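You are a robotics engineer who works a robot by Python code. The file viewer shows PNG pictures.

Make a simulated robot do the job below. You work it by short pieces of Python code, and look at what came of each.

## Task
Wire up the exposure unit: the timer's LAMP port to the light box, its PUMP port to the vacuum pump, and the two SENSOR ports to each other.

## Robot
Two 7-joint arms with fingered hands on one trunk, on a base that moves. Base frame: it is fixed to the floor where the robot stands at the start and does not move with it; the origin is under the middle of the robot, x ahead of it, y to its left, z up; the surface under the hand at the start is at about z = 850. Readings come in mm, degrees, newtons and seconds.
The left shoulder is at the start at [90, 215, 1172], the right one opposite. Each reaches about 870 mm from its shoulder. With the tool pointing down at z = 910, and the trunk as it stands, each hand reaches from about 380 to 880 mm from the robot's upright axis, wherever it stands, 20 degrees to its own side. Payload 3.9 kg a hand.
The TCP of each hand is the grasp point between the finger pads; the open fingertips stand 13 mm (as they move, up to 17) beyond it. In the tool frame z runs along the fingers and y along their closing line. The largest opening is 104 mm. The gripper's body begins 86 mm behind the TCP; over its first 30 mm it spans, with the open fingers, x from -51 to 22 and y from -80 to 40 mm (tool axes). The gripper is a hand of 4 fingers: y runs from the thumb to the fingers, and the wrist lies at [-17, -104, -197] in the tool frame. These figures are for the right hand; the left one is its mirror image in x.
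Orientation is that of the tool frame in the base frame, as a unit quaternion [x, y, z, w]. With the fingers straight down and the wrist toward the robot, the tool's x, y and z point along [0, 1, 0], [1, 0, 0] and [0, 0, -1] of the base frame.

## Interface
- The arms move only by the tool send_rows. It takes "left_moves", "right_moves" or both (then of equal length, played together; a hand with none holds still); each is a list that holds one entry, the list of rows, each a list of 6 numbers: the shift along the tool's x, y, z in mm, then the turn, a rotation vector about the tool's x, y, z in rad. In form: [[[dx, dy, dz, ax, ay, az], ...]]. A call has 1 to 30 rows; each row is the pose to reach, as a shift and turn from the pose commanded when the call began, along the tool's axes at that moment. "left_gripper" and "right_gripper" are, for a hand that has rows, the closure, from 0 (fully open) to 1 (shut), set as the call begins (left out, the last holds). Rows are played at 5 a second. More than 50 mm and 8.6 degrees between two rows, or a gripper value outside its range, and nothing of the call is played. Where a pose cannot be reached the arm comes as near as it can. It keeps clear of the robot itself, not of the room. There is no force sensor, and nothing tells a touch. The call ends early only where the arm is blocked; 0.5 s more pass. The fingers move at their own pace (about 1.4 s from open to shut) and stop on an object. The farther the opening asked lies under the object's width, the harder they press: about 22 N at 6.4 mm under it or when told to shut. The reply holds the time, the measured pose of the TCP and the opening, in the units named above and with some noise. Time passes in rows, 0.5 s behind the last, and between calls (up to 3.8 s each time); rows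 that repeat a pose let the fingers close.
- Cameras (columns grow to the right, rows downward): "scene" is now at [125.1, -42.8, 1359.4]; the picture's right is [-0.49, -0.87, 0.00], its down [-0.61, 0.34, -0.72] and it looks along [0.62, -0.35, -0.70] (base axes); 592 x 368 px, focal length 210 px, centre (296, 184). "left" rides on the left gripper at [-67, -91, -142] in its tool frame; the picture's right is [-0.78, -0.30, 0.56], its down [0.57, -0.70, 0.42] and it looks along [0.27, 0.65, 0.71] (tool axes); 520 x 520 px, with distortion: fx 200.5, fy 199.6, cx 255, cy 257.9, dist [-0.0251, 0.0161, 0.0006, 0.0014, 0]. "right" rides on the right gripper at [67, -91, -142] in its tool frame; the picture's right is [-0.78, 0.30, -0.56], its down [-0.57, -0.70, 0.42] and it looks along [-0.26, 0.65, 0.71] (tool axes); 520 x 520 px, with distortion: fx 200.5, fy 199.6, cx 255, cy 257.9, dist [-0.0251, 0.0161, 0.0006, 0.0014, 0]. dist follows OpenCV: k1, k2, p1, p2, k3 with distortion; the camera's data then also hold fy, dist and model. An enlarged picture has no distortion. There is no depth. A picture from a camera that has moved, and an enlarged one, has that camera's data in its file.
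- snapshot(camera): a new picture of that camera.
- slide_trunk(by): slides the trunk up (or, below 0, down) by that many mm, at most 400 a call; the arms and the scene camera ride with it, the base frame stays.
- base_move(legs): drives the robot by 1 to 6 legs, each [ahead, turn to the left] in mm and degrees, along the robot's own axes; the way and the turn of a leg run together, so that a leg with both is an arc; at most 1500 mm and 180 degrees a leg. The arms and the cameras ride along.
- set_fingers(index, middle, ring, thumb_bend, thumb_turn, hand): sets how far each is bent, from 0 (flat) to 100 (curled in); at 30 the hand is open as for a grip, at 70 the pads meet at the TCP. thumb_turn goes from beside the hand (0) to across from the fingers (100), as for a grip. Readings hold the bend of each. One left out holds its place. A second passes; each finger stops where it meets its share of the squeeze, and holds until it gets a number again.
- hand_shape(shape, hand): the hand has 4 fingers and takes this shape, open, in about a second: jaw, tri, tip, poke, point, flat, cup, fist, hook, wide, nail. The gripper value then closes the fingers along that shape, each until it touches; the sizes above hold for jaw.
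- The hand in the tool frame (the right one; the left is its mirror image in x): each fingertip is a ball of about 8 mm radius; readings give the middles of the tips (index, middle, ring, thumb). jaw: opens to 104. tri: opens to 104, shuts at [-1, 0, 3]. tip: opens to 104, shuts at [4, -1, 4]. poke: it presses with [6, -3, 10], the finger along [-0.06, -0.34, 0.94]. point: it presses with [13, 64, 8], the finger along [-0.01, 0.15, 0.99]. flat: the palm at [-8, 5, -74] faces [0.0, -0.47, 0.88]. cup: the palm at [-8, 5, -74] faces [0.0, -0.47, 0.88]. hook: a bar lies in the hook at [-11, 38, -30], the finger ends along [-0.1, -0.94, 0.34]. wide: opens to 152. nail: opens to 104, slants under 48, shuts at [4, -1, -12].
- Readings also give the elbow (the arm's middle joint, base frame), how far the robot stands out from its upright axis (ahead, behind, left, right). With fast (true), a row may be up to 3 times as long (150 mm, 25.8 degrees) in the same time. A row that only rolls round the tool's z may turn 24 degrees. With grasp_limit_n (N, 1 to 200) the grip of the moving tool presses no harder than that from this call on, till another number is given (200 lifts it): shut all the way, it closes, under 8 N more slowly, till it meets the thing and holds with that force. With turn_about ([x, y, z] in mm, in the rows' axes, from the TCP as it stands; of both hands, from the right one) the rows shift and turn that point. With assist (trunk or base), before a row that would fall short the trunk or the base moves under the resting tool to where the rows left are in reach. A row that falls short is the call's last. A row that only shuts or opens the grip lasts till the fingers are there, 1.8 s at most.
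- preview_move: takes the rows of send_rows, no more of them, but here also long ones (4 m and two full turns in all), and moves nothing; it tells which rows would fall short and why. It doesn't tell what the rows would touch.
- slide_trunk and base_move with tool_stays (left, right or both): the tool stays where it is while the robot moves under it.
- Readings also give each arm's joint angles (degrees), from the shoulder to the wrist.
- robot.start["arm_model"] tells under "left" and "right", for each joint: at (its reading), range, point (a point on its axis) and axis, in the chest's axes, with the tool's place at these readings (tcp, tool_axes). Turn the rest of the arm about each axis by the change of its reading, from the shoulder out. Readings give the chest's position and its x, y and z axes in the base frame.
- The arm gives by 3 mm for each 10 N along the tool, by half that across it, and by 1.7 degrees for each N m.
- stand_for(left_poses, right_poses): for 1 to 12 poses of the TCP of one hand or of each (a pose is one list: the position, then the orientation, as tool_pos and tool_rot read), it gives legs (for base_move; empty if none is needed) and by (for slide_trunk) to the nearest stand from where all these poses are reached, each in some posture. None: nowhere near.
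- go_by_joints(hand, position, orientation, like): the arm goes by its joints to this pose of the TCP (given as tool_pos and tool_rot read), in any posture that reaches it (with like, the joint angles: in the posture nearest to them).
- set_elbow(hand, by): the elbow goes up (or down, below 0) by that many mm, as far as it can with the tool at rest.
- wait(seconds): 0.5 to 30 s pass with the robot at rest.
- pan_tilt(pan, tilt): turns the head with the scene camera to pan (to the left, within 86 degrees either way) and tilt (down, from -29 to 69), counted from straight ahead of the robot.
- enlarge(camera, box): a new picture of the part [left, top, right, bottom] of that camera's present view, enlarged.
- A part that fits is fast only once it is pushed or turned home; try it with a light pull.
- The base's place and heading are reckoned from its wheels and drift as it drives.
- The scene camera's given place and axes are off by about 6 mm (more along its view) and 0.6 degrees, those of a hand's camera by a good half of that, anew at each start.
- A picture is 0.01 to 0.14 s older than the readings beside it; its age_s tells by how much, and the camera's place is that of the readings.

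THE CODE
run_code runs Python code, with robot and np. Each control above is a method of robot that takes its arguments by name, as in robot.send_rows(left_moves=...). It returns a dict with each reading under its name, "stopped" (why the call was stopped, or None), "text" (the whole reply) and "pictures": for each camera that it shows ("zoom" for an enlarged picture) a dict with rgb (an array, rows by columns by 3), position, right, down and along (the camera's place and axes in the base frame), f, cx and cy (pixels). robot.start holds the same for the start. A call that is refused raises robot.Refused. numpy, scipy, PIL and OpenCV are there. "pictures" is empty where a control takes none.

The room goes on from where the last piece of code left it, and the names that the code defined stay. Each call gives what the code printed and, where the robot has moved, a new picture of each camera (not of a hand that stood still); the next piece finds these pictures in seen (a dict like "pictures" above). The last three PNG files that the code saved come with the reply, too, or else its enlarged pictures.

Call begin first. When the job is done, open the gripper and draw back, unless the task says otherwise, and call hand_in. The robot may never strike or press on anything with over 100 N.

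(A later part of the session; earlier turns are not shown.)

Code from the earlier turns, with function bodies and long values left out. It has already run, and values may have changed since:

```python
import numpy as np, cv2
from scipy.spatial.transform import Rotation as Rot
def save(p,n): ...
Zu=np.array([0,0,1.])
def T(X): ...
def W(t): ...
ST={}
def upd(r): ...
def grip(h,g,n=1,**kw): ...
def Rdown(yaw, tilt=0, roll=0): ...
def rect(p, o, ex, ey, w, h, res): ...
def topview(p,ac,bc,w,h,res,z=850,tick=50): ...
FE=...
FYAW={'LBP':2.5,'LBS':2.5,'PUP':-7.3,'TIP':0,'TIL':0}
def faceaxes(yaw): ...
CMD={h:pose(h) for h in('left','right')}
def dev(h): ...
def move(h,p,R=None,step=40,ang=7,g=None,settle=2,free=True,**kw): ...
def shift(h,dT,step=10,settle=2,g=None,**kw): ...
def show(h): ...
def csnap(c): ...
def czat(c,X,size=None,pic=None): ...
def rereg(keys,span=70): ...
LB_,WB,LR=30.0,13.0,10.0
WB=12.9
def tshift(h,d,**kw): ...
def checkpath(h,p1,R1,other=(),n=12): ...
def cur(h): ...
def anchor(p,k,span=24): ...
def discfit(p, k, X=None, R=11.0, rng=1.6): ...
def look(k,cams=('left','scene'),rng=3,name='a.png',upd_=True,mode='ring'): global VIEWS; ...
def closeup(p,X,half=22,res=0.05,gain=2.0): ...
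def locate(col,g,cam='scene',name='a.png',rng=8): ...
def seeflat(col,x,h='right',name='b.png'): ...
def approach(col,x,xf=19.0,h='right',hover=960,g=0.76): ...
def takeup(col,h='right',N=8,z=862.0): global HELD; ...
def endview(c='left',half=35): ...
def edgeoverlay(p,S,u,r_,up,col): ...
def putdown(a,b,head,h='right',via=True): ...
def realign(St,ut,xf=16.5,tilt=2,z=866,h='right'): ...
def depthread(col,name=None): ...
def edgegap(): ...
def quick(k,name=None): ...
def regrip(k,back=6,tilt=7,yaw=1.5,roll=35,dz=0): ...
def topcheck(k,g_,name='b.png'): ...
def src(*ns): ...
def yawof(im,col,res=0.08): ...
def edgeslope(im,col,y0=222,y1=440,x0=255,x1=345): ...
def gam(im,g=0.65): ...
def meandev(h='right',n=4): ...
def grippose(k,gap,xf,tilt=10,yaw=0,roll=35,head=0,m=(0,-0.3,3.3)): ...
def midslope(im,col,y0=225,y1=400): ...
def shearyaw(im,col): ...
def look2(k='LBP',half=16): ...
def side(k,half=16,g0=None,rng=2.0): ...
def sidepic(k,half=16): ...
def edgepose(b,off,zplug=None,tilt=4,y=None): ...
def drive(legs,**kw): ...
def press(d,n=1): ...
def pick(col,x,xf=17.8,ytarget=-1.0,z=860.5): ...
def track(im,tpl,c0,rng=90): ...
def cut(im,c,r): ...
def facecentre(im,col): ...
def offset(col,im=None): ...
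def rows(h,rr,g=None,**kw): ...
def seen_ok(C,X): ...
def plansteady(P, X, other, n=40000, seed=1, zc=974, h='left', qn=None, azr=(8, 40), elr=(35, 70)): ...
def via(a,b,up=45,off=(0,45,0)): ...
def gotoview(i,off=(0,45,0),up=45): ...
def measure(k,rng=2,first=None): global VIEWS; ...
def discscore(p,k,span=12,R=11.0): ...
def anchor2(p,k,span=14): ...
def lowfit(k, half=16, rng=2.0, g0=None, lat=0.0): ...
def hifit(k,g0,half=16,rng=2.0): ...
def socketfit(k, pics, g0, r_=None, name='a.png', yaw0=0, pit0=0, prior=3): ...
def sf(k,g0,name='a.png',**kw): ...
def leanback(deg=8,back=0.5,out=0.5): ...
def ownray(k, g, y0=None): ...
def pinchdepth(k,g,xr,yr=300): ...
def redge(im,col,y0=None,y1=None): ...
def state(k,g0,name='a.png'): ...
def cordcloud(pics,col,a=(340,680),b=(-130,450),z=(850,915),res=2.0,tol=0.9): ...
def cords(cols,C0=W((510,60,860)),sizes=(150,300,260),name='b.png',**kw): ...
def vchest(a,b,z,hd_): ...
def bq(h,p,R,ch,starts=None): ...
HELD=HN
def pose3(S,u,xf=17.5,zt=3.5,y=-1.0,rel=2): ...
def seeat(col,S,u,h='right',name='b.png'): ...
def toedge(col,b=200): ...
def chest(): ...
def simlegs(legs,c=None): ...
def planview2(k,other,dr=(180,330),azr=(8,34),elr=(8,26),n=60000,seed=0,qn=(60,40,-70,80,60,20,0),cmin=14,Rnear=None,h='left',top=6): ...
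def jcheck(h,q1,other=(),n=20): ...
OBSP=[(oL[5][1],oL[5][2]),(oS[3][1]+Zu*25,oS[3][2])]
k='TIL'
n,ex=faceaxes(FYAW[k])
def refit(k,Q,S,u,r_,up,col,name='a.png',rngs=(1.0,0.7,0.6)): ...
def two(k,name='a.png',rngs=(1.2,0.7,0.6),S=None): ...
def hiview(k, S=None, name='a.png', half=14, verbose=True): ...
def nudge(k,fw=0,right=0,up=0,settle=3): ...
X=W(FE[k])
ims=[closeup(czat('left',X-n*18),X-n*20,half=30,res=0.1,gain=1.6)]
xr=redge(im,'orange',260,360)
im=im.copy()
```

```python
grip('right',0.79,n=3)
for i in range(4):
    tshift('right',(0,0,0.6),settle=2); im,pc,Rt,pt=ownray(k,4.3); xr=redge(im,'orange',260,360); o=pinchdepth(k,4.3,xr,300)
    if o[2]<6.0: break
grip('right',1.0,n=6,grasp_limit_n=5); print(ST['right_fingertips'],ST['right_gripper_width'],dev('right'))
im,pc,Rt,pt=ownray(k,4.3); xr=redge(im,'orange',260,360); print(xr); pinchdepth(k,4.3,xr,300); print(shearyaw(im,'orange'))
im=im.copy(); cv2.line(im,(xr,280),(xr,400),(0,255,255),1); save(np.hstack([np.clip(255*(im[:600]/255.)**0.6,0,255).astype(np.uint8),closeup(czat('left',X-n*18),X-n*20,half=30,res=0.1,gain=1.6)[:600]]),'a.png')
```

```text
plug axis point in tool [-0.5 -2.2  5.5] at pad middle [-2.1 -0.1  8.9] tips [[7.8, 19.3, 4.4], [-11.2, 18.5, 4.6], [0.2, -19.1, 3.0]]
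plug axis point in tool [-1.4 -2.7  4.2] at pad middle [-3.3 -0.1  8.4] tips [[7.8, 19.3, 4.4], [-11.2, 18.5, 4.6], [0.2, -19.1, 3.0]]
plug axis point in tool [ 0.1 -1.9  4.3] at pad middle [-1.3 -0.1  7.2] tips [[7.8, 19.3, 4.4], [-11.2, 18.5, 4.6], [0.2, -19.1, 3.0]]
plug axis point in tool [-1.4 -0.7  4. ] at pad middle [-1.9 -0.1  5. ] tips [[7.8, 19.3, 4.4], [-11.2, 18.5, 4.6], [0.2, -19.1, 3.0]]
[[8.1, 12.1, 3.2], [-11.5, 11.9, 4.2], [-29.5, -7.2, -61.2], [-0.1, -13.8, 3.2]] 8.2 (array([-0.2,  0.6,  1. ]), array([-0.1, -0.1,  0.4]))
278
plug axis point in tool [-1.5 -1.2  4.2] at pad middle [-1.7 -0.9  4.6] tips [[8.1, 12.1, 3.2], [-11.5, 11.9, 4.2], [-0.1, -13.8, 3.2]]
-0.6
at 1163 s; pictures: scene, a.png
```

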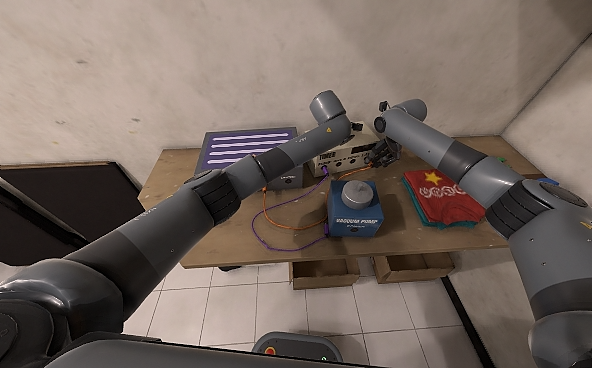

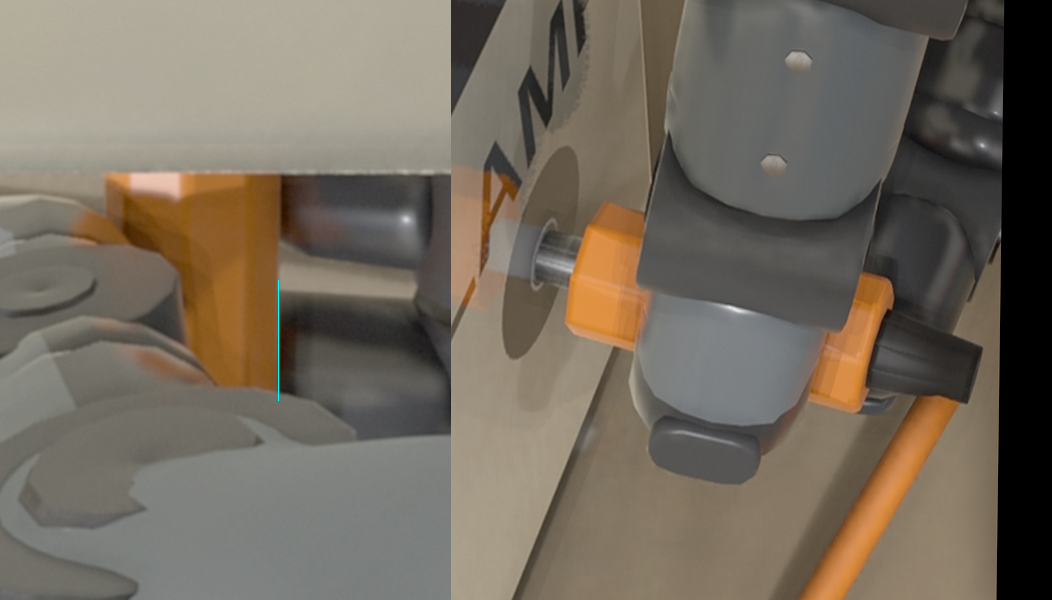

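```python
for N in (10,200): rows('right',[[0]*6]*3,None,grasp_limit_n=N)
def st2(k,half=22):
    n,ex=faceaxes(FYAW[k]); X=W(FE[k]); p=czat('left',X-n*14); q=anchor2(p,k)
    d=X-q['position']; d/=np.linalg.norm(d); e2=np.cross(d,n); e2/=np.linalg.norm(e2); e2*=-np.sign(e2[2])
    im=rect(q,X-n*14,-n,e2,2*half,2*half,half/300); im=np.clip(255*(im/255.)**0.65*1.1,0,255).astype(np.uint8)[:600,:600].copy()
    o,pc,Rt,pt=ownray(k,3); 
    print('cam',np.round(T(q['position']-p['position']),1).tolist(),'devR',dev('right')[0],'L',dev('left')[0],ST['right_gripper_width'],'yaw',shearyaw(o,HELD[3]))
    return im
ims=[st2(k)]
for i in range(2):
    nudge(k,1.5); ims.append(st2(k))
save(np.hstack(ims),'a.png')
```

```text
[disc 0.36 106 1.06] cam [0.6, -2.8, -4.1] devR [-0.2  0.8  1.2] L [-1.1  0.6  8.1] 5.6 yaw 0.0
[disc 0.37 105 1.16] cam [0.6, -2.8, -4.2] devR [-1.2  0.1  1.2] L [-0.8  1.   7.9] 5.5 yaw 0.8
[disc 0.39 104 1.09] cam [0.6, -2.8, -4.0] devR [-3.1 -2.4 -0.4] L [-1.   0.7  7.9] 5.4 yaw 1.6
at 1167 s; pictures: scene, a.png
```

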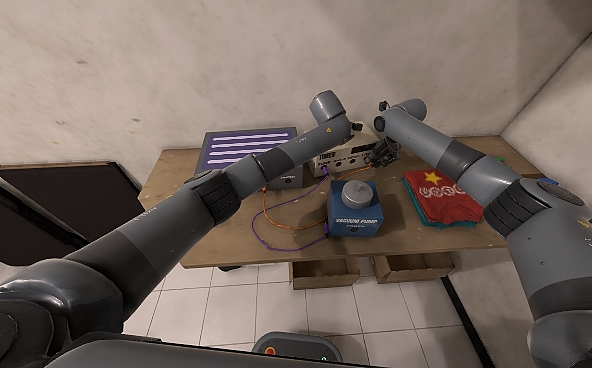

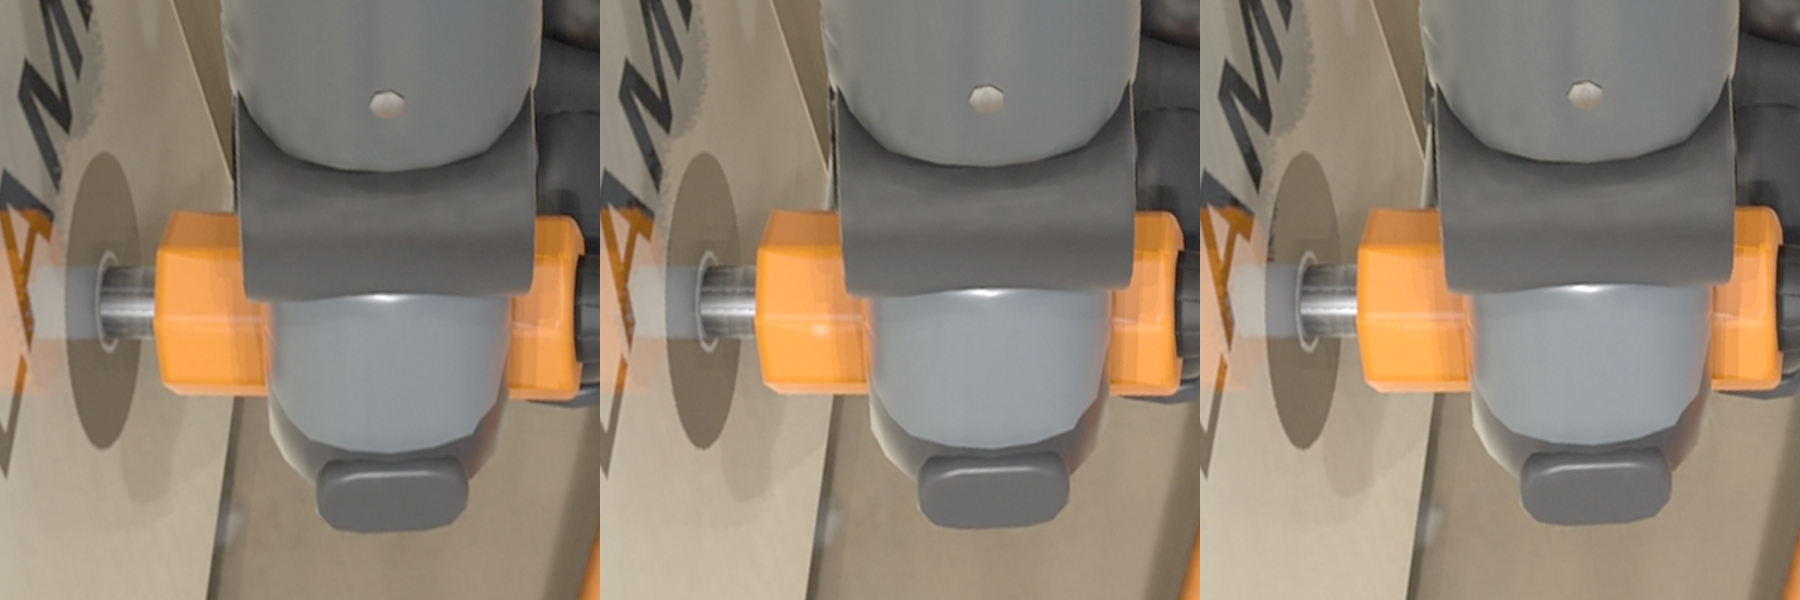

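```python
ims=[]
for i in range(3):
    nudge(k,1.5,-0.4); ims.append(st2(k))
save(np.hstack(ims),'a.png')
```

```text
dev right [-3.4 -2.3 -0.1] [-0.2  0.2  0.2]
[disc 0.38 104 1.09] cam [0.6, -2.8, -4.2] devR [-3.4 -2.3 -0.1] L [-1.   0.5  8. ] 6.1 yaw 2.4
dev right [-4.6 -2.5  0. ] [-0.1  0.1  0.1]
[disc 0.39 105 1.07] cam [0.7, -3.1, -2.9] devR [-4.6 -2.5  0. ] L [-1.1  0.8  8. ] 5.5 yaw 1.0
dev right [-5.  -3.4  0.3] [-0.2  0.3  0.3]
[disc 0.43 108 1.03] cam [0.8, -3.4, -3.3] devR [-5.  -3.4  0.3] L [-1.2  0.9  8. ] 5.5 yaw 1.4
at 1170 s; pictures: scene, a.png
```

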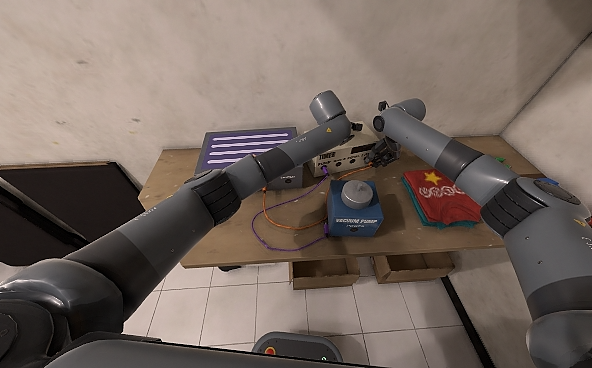

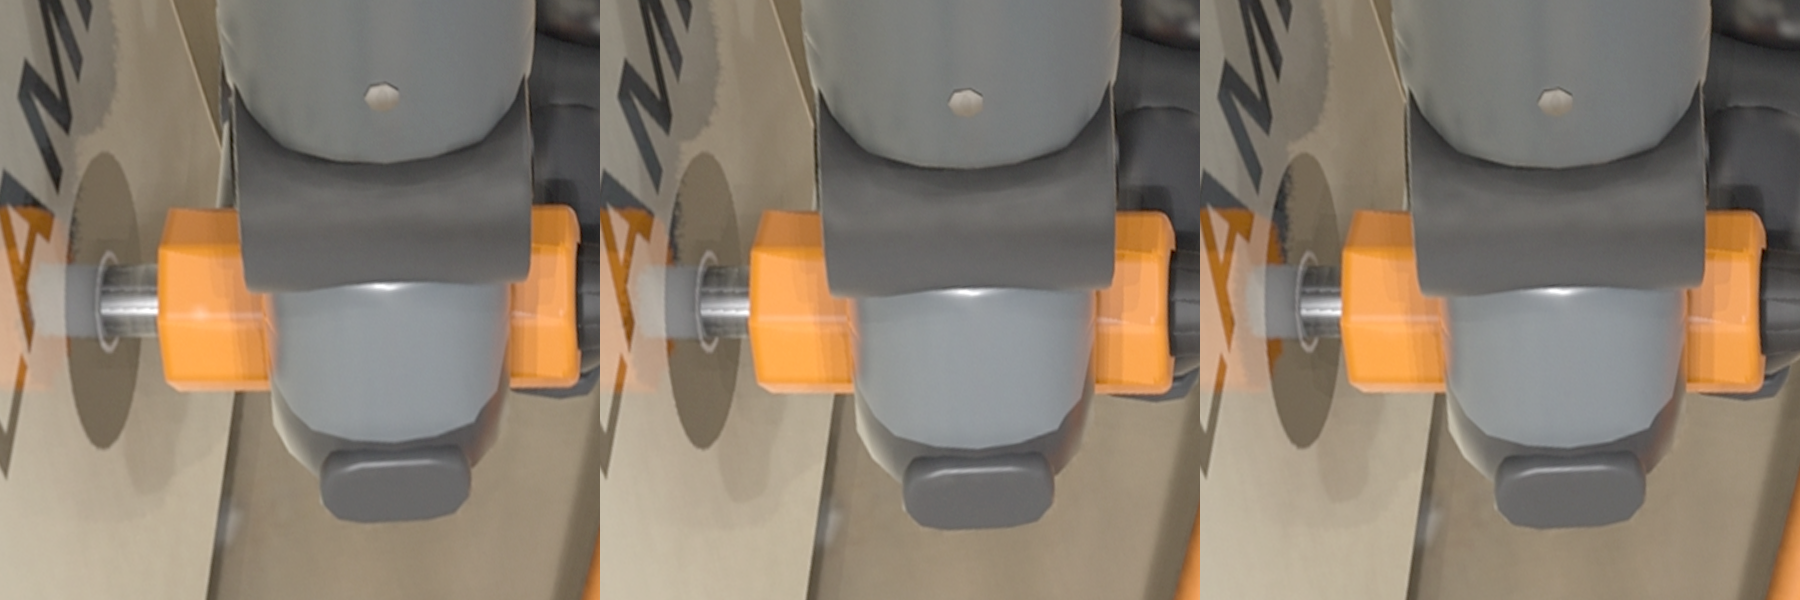

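```python
ims=[]
for i in range(2):
    nudge(k,1.3,-0.3); ims.append(st2(k))
save(np.hstack(ims),'a.png')
```

```text
dev right [-3.2 -3.7 -1.1] [-0.2  0.3  0.4]
[disc 0.36 88 0.97] cam [0.7, -3.2, -3.2] devR [-3.2 -3.7 -1.1] L [-1.2  0.9  8. ] 5.5 yaw 0.0
dev right [-2.7 -3.2 -0.1] [-0.1  0.3  0.3]
[disc 0.36 90 0.84] cam [0.7, -3.3, -3.1] devR [-2.7 -3.2 -0.1] L [-1.8 -0.4  6.8] 5.4 yaw 0.0
at 1172 s; pictures: scene, right, a.png
```

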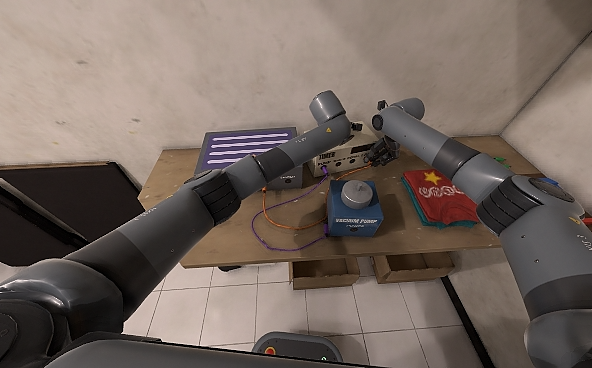

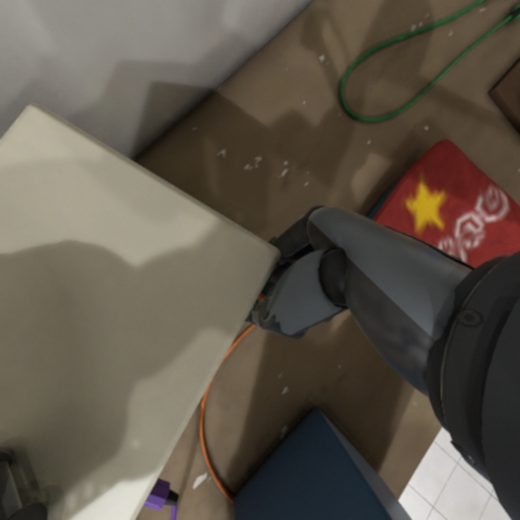

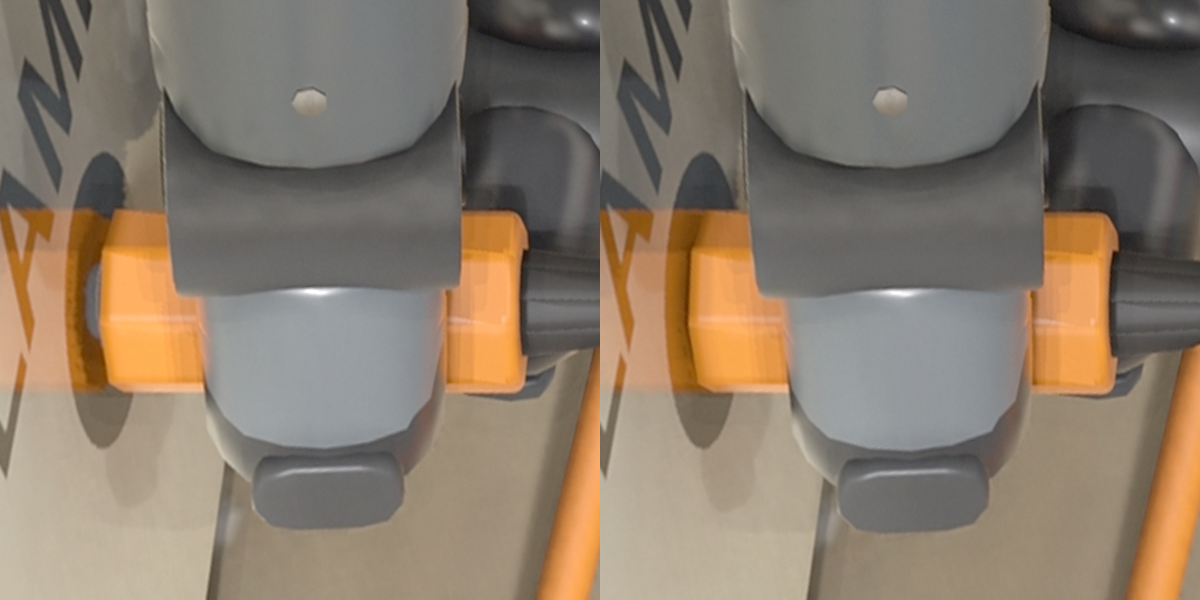

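```python
ims=[]
for i in range(2):
    nudge(k,1.2,0); ims.append(st2(k))
nudge(k,-6.0,1.2); st2(k); nudge(k,-2.5); ims.append(st2(k))
save(np.hstack(ims),'a.png')
```

```text
dev right [-3.5 -2.9  0.1] [-0.2  0.4  0.3]
[disc 0.34 90 0.99] cam [0.5, -2.2, -3.6] devR [-3.5 -2.9  0.1] L [-2.1 -0.1  6.8] 5.4 yaw 0.0
dev right [-5.1 -4.5  0.8] [-0.2  0.4  0.4]
[disc 0.30 88 0.88] cam [0.8, -3.5, -6.1] devR [-5.1 -4.5  0.8] L [-1.9 -0.1  7. ] 5.4 yaw 0.0
[disc 0.25 87 0.48] cam [1.1, -5.1, -8.2] devR [ 0.4 -1.6  1.6] L [-1.7 -0.1  7. ] 5.7 yaw -2.0
[disc 0.21 83 0.58] cam [1.1, -5.1, -8.2] devR [1.2 0.7 1.7] L [-1.8 -0.1  7. ] 6.0 yaw -4.0
at 1177 s; pictures: scene, a.png
```

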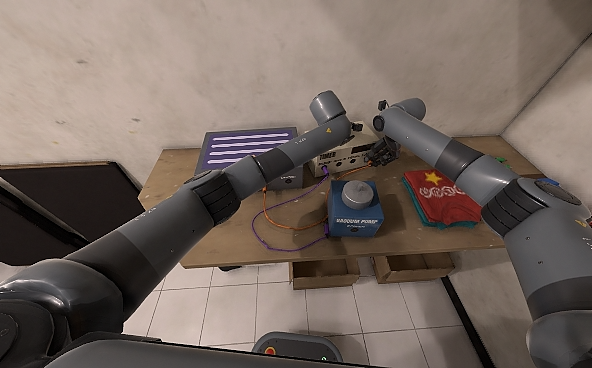

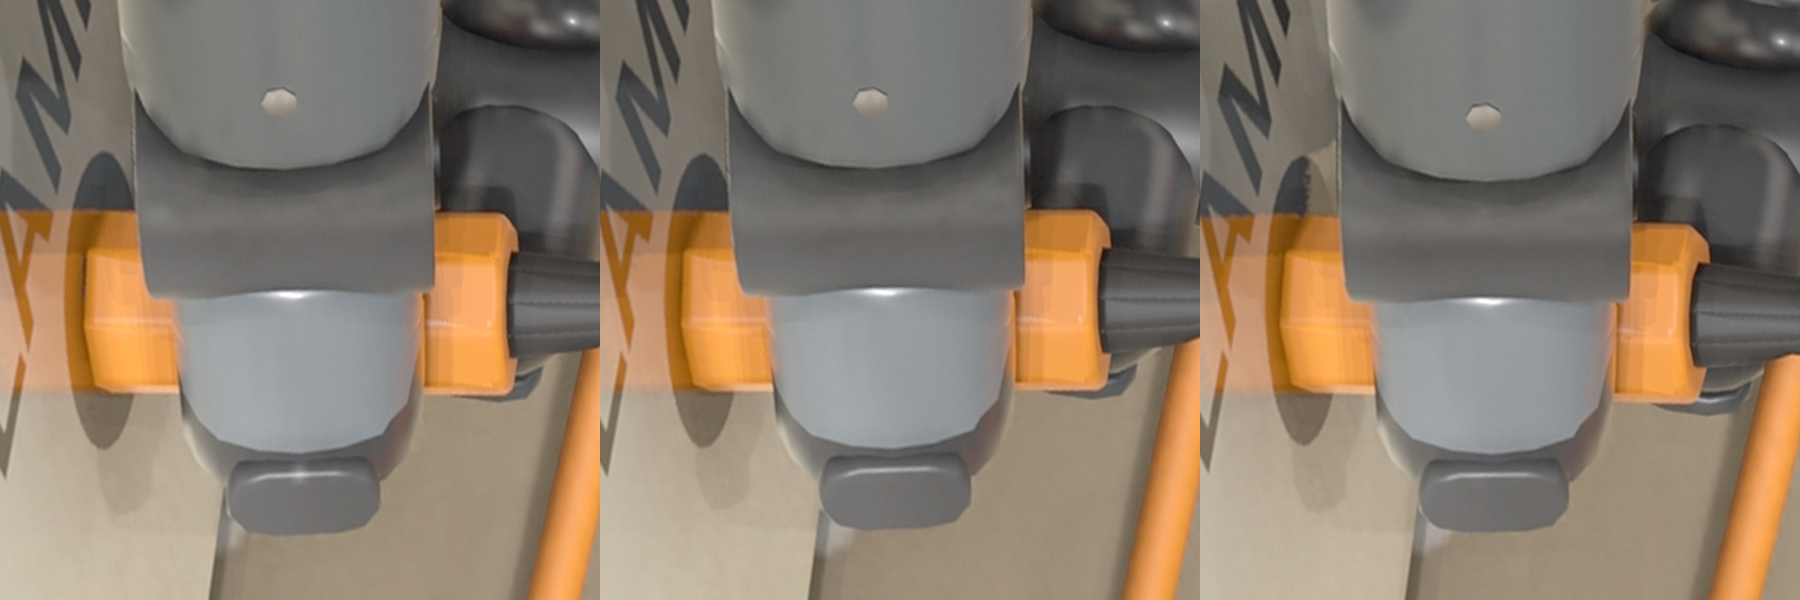

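```python
nudge(k,2.0,1.2,-0.5); st2(k)
grip('right',0.77,n=4); tshift('right',(-2,0,-3),settle=1); tshift('right',(-6,0,-35),step=8,settle=1)
im1=st2(k,half=24)
p,R=CMD['right']; move('right',p+W((-30,-30,90)),R,step=20,settle=1)
pl,Rl=CMD['left']; move('left',np.r_[pl[:2],990],Rl,step=8,settle=2)
im2=st2(k,half=24); save(np.hstack([im1,im2]),'a.png'); save(czat('scene',W((620,-130,900)),130),'b.png'); show('right')
```

```text
[disc 0.26 87 0.57] cam [1.1, -5.0, -7.9] devR [-0.1 -1.   0.9] L [-2.  -0.2  6.8] 5.7 yaw -2.0
[disc 0.36 93 0.60] cam [1.2, -5.1, -8.3] devR [-1.  -1.4  1.2] L [-2.1 -0.3  6.8] 25.8 yaw 0.6
[disc 0.31 91 0.77] cam [1.1, -4.8, -11.6] devR [ 1.7 -2.2 -1.2] L [ 0.5  1.6 -0.7] 25.8 yaw 0.4
right T [ 634.3 -290.6 1017.9] x [0.982, 0.135, 0.13] z [0.026, 0.587, -0.809] w 25.8 q [63.5, 57.0, -51.0, 76.6, 76.8, -89.5, 102.6] elb [ 245.7 -357.1 1198.7]
at 1185 s; pictures: scene, right, left, a.png, b.png
```

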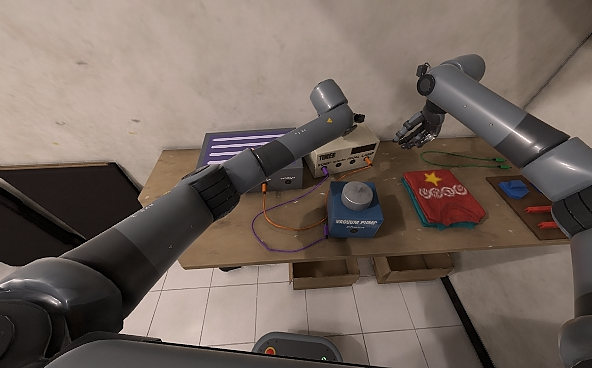

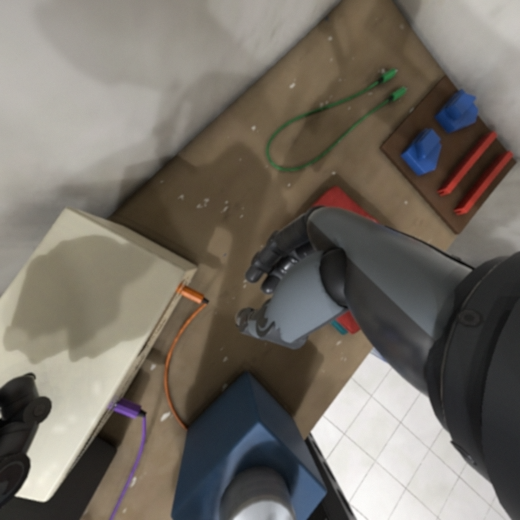

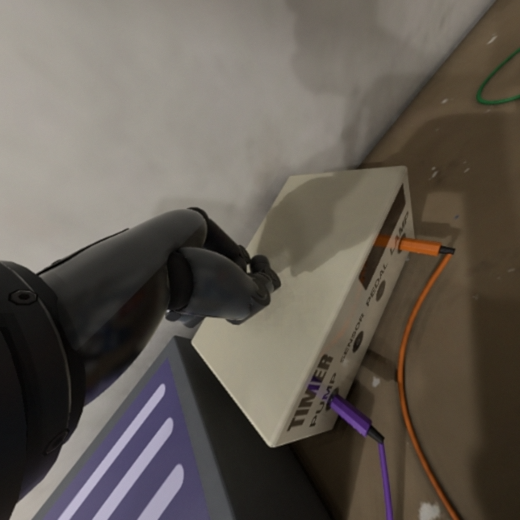

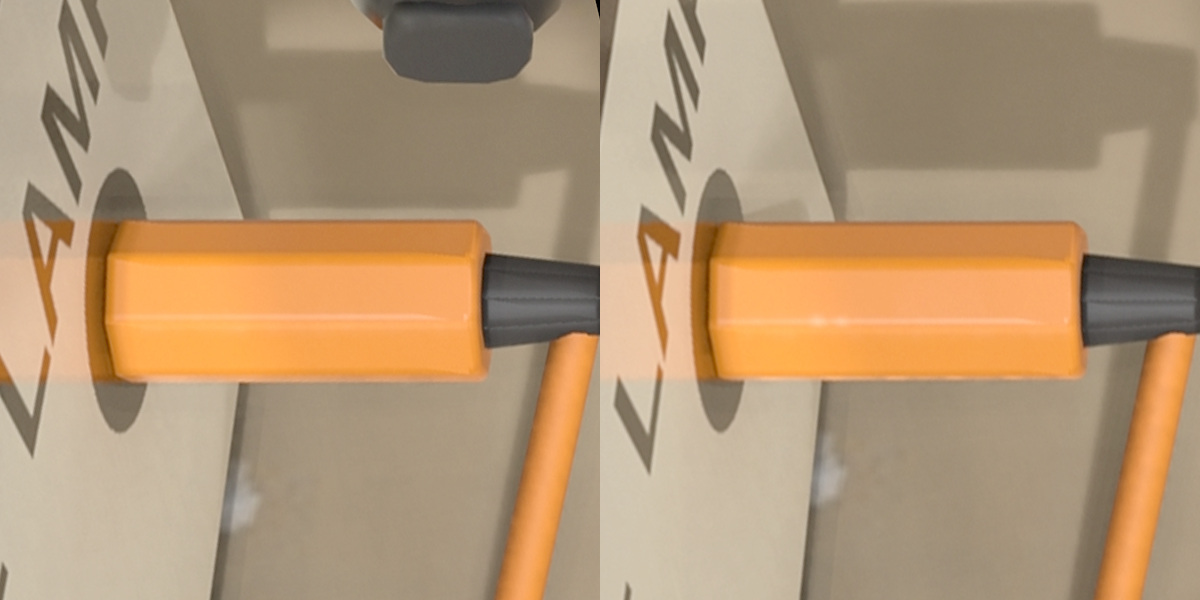

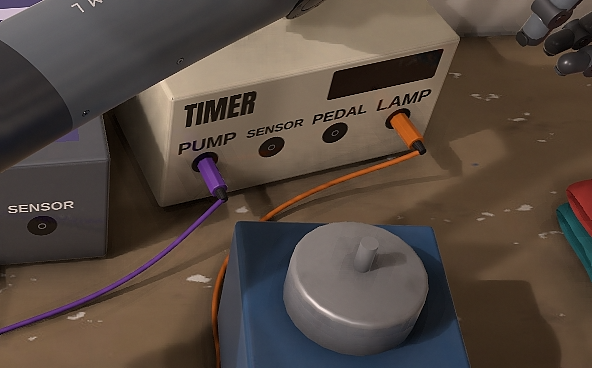

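```python
C0=W((690,-620,851)); pr_=czat('right',C0,230); 
save(topview(pr_,690,-620,480,240,0.4,851),'a.png')
save(czat('right',W((655,-770,855)),45),'b.png')
save(czat('scene',W((600,-600,1200)),330),'c.png'); print(WB,LB_); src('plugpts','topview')
```

```text
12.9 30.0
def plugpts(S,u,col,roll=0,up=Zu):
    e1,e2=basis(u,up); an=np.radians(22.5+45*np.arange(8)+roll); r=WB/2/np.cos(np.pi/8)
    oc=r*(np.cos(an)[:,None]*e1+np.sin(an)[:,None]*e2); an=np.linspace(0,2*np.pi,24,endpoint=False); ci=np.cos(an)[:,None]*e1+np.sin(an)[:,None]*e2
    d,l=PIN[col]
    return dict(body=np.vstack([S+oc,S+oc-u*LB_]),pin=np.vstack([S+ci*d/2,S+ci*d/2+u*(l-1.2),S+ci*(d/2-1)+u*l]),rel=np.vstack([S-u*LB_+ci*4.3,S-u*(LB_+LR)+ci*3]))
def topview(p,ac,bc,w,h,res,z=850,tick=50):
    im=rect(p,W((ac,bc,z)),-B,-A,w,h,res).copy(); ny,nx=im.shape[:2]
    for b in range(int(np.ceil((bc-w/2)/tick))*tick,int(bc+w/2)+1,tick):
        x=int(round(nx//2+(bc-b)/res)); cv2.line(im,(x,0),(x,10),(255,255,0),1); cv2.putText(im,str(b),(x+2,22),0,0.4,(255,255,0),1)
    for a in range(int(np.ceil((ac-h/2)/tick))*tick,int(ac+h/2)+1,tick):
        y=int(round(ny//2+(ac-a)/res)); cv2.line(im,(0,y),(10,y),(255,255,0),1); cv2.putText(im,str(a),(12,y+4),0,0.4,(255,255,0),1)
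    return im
at 1185 s; pictures: a.png, b.png, c.png
```

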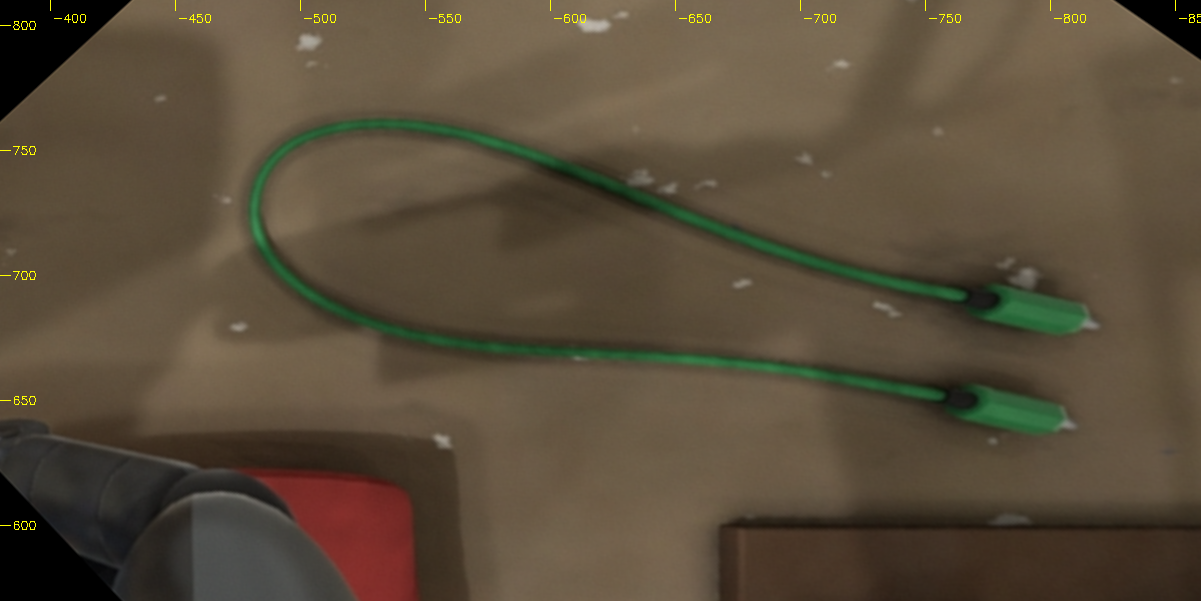

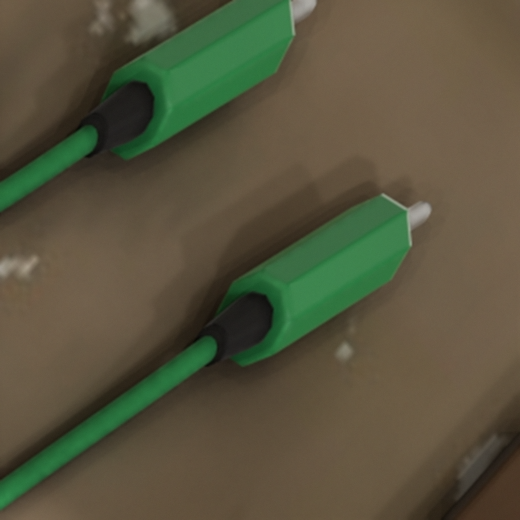

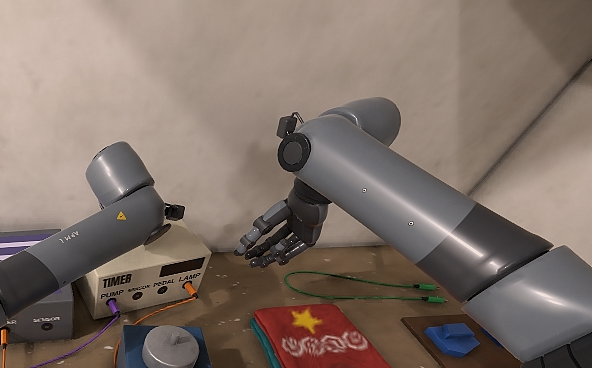

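```python
pl,Rl=CMD['left']; v=(W((660,60,1110)),OBSP[0][1]); print(checkpath('left',*v,cur('right')))
move('left',pl+Zu*40,Rl,step=20,settle=0); move('left',*v,step=30,settle=0)
Rp=Rot.from_euler('z',10,degrees=True).as_matrix()@OBSP[0][1]; print(checkpath('left',W((620,420,1120)),Rp,cur('right'))); move('left',W((620,420,1120)),Rp,step=35,settle=1); show('left')
for hdg,z in [(20,1150),(30,1150),(40,1150),(30,1220),(40,1220)]:
    ch=vchest(3,91,z,hdg); print(hdg,z,[(lambda r:(round(r[0]),round(r[1]),r[2].round().tolist()))(bq('right',W((701,-491,861)),Rdown(-45,0,rl),ch)) for rl in (0,-10)])
```

```text
[ 17. 147.  36.   0.]
[ 53. 318.  32.   0.]
left T [ 619.2  418.1 1118.4] x [-0.003, 0.288, 0.958] z [1.0, 0.007, 0.001] w 96.1 q [5.2, 115.5, -41.0, 102.4, -105.2, -55.6, 133.2] elb [ 169.2  563.  1332. ]
20 1150 [(0, 55, [10.0, 92.0, -34.0, 70.0, 65.0, -46.0, 66.0]), (0, 55, [-0.0, 58.0, 15.0, 73.0, 20.0, -60.0, 52.0])]
30 1150 [(0, 47, [-6.0, 57.0, 36.0, 66.0, 27.0, -68.0, 36.0]), (0, 53, [-7.0, 48.0, 40.0, 74.0, 13.0, -62.0, 39.0])]
40 1150 [(0, 46, [-12.0, 51.0, 58.0, 64.0, 20.0, -69.0, 26.0]), (0, 49, [-17.0, 45.0, 56.0, 74.0, 15.0, -60.0, 33.0])]
30 1220 [(0, 56, [-2.0, 51.0, 34.0, 58.0, 22.0, -59.0, 35.0]), (0, 58, [-8.0, 46.0, 34.0, 67.0, 11.0, -52.0, 43.0])]
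40 1220 [(0, 54, [-12.0, 49.0, 51.0, 57.0, 22.0, -59.0, 29.0]), (0, 49, [-17.0, 42.0, 50.0, 66.0, 13.0, -50.0, 37.0])]
at 1193 s; pictures: scene, left
```

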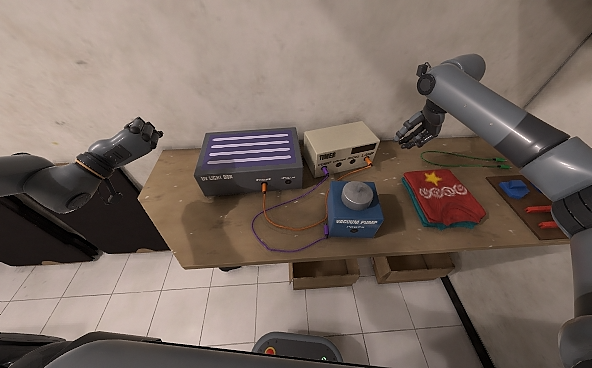

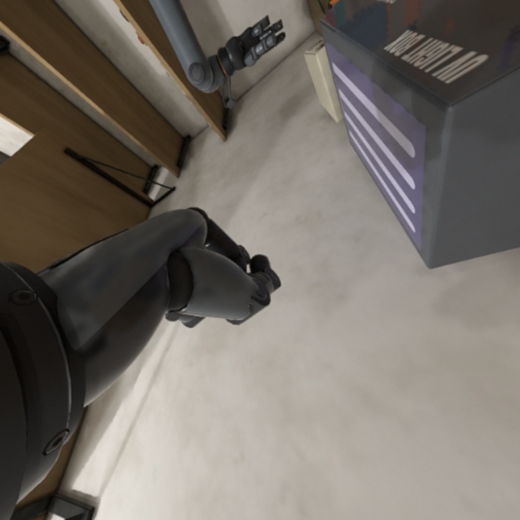

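```python
move('right',W((640,-360,1020)),Rdown(-55,0,5),step=25,ang=5,settle=1)
drive([[0,26]],tool_stays='right'); upd(robot.pan_tilt(pan=-15,tilt=50))
rereg(['s1','s3','s4','s6','s7','s9','s10','s13','LBS','TIS']); show('right')
pg,Rg=W((701,-491,900)),Rdown(-45,0,0); c=checkpath('right',pg,Rg,cur('left')); print(c)
if c[3]<1: move('right',pg+Zu*50,Rg,step=25,g=0.76,settle=0); move('right',pg,Rg,step=15,settle=2)
show('right'); save(topview(czat('right',W((705,-495,851)),200),705,-505,200,140,0.2,851,tick=20),'a.png')
```

```text
[38.6, 82.0, -5.2] [   1.5   90.4 1221.6]
s1 0.85 [-0.1 -0.6  0. ]; s3 0.98 [-0.2 -0.5  0. ]; s4 0.99 [ 0.1 -0.5  0. ]; s6 0.99 [ 0.  -0.5  0. ]; s7 0.38 [ 0.3 -5.3  0. ]; s9 1.0 [-0.6 -0.7  0. ]; s10 1.0 [-0.5 -1.   0. ]; s13 0.74 [-0.2 -0.8  0. ]; LBS 0.93 [-0.2 -0.5  0. ]; TIS 0.93 [ 0.2 -1.1  0. ]; 
rot 0.05 res [0.1 0.1 0.1 0.2 0.3 0.2 0.2 0.6]
chest [   1.6   90.7 1221.6] heading 17.7
right T [ 647.1 -353.  1016.5] x [0.812, 0.584, -0.002] z [-0.053, 0.071, -0.996] w 25.8 q [41.1, 110.6, -61.2, 104.9, 70.5, -64.6, 92.6] elb [ 250.8 -356.1 1315.5]
[ 25. 853.  37.   0.]
right T [ 700.  -492.7  901.5] x [0.706, 0.708, -0.002] z [-0.002, -0.001, -1.0] w 26.8 q [33.0, 90.9, -65.9, 67.5, 67.1, -38.9, 70.8] elb [ 296.6 -342.7 1227.3]
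at 1206 s; pictures: scene, right, left, a.png
```

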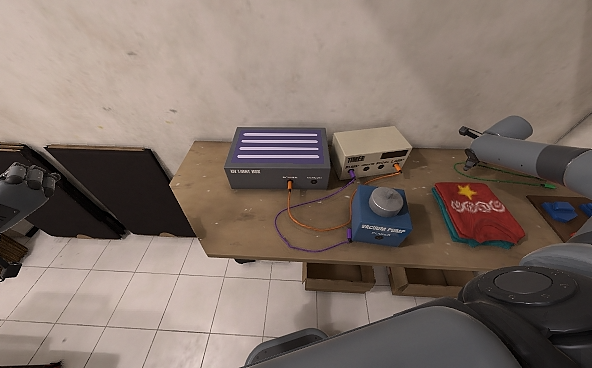

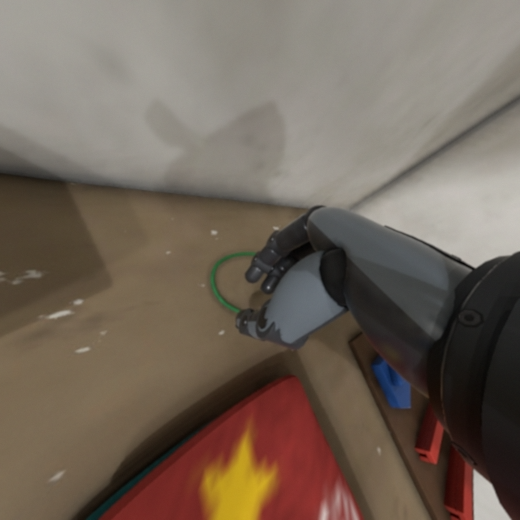

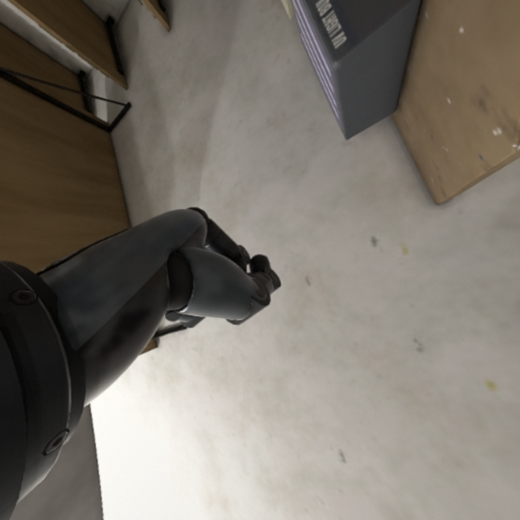

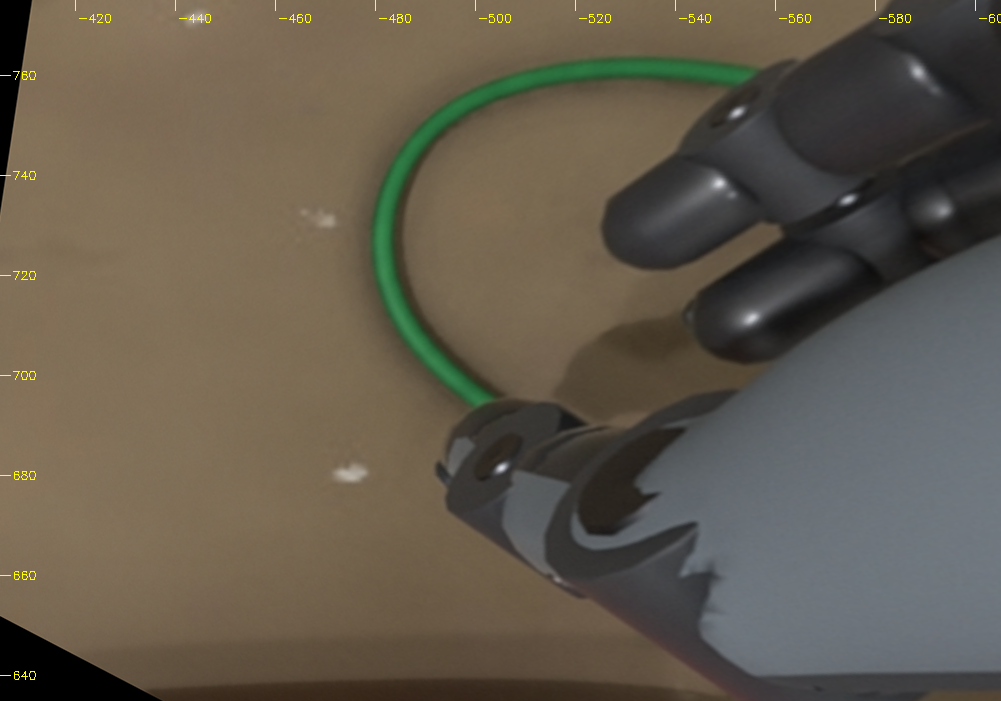

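```python
Rg=Rdown(-62,0,0); pg=W((712.5,-485.5,860.5))
move('right',pg+Zu*12,Rg,step=12,ang=5,settle=2); move('right',pg,Rg,step=3,settle=2,free=False); print(dev('right'))
im0=czat('right',W((712,-486,853)),70)['rgb']
grip('right',1.0,n=6,grasp_limit_n=200); print(ST['right_fingertips'],ST['right_gripper_width'],dev('right')[0])
im1=czat('right',W((712,-486,853)),70)['rgb']
shift('right',(0,0,25),step=6,settle=2); print(ST['right_fingertips'],ST['right_gripper_width'])
im2=czat('right',W((712,-486,875)),90)['rgb']; save(np.hstack([im0,im1,im2]),'a.png')
```

```text
(array([-0.4,  0.7,  2.2]), array([ 0.3, -0.1, -0. ]))
[[8.3, 3.0, 4.2], [-10.9, 1.5, 3.4], [-29.9, -6.6, -54.0], [-1.1, -7.2, 3.5]] 0.0 [0.5 0.7 3.9]
[[7.3, 1.2, 2.7], [-10.8, 0.1, 3.8], [-30.4, -4.4, -64.2], [-0.8, -2.5, 2.1]] 0.0
at 1213 s; pictures: scene, right, a.png
```

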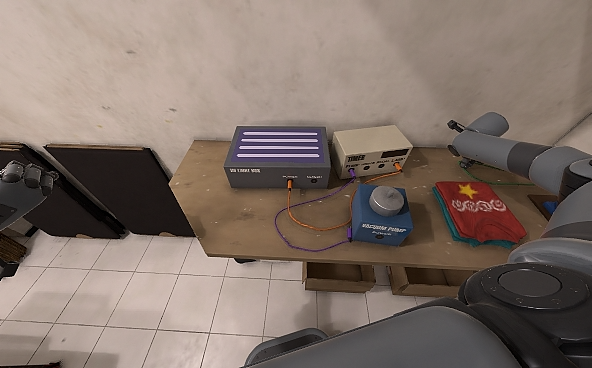

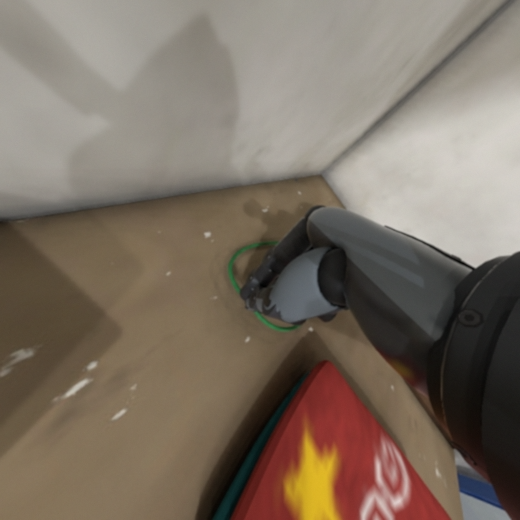

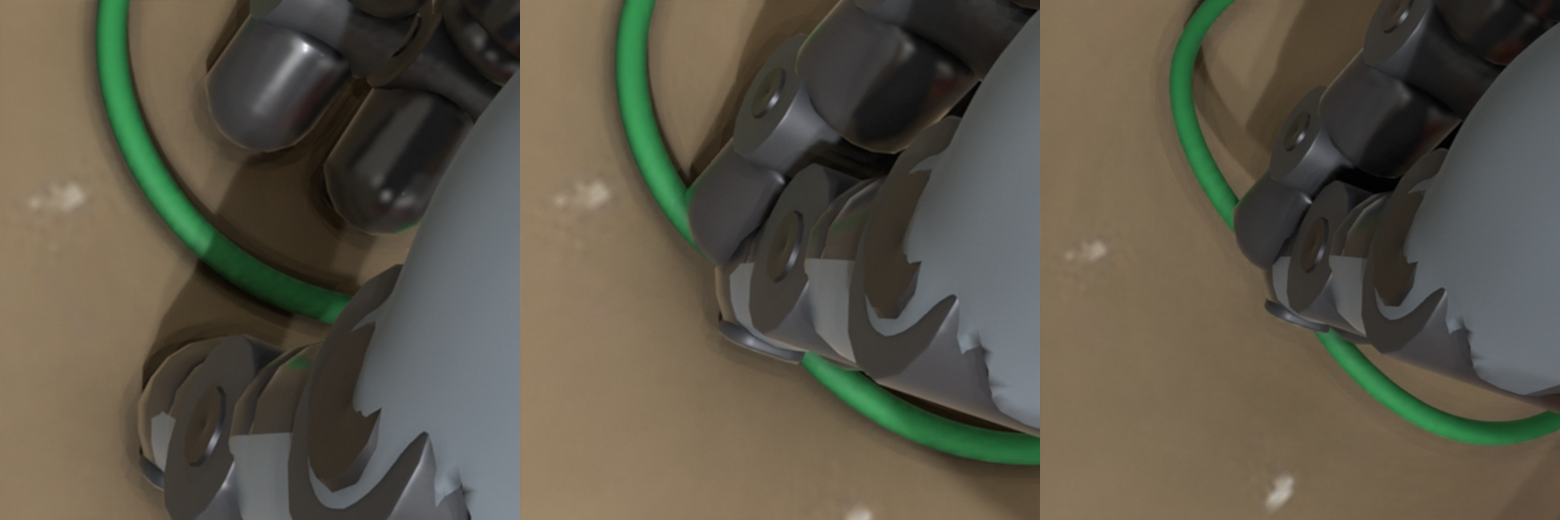

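```python
move('right',W((712,-440,950)),Rdown(-62,0,0),step=10,settle=2); print(ST['right_fingertips'])
p=CMD['right'][0]; save(czat('right',p-Zu*8,110),'a.png'); save(czat('scene',p-Zu*30,70),'b.png')
```

```text
[[7.3, 1.2, 2.7], [-10.8, 0.1, 3.8], [-30.4, -4.4, -64.2], [-0.8, -2.5, 2.1]]
at 1215 s; pictures: scene, right, a.png, b.png
```

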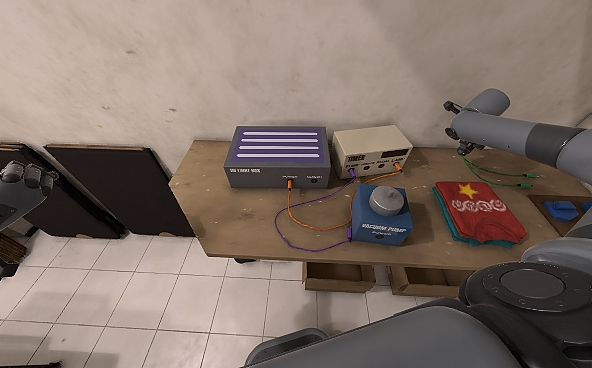

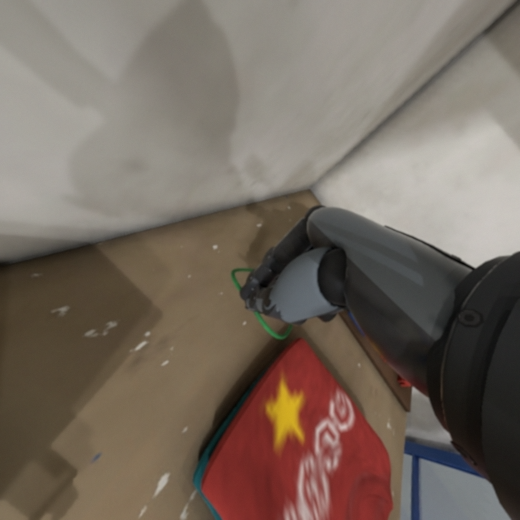

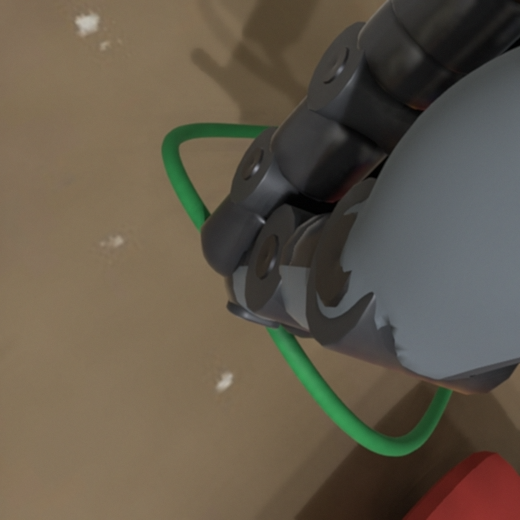

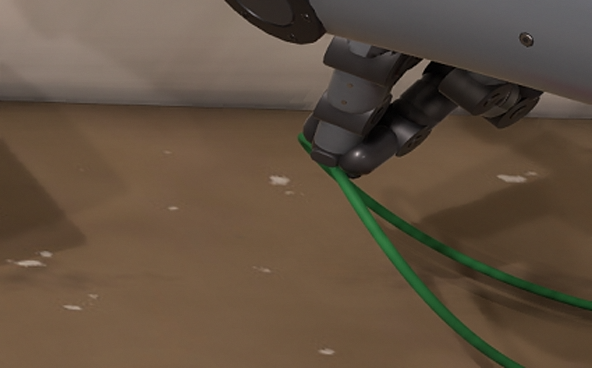

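```python
upd(robot.pan_tilt(pan=-70,tilt=5)); p1=csnap('scene'); save(p1,'a.png'); print(T(p1['position']))
pl_=csnap('left'); save(pl_,'b.png')
upd(robot.pan_tilt(pan=-15,tilt=45))
```

```text
[ 101.6   32.3 1497.5]
at 1218 s; pictures: scene, a.png, b.png
```

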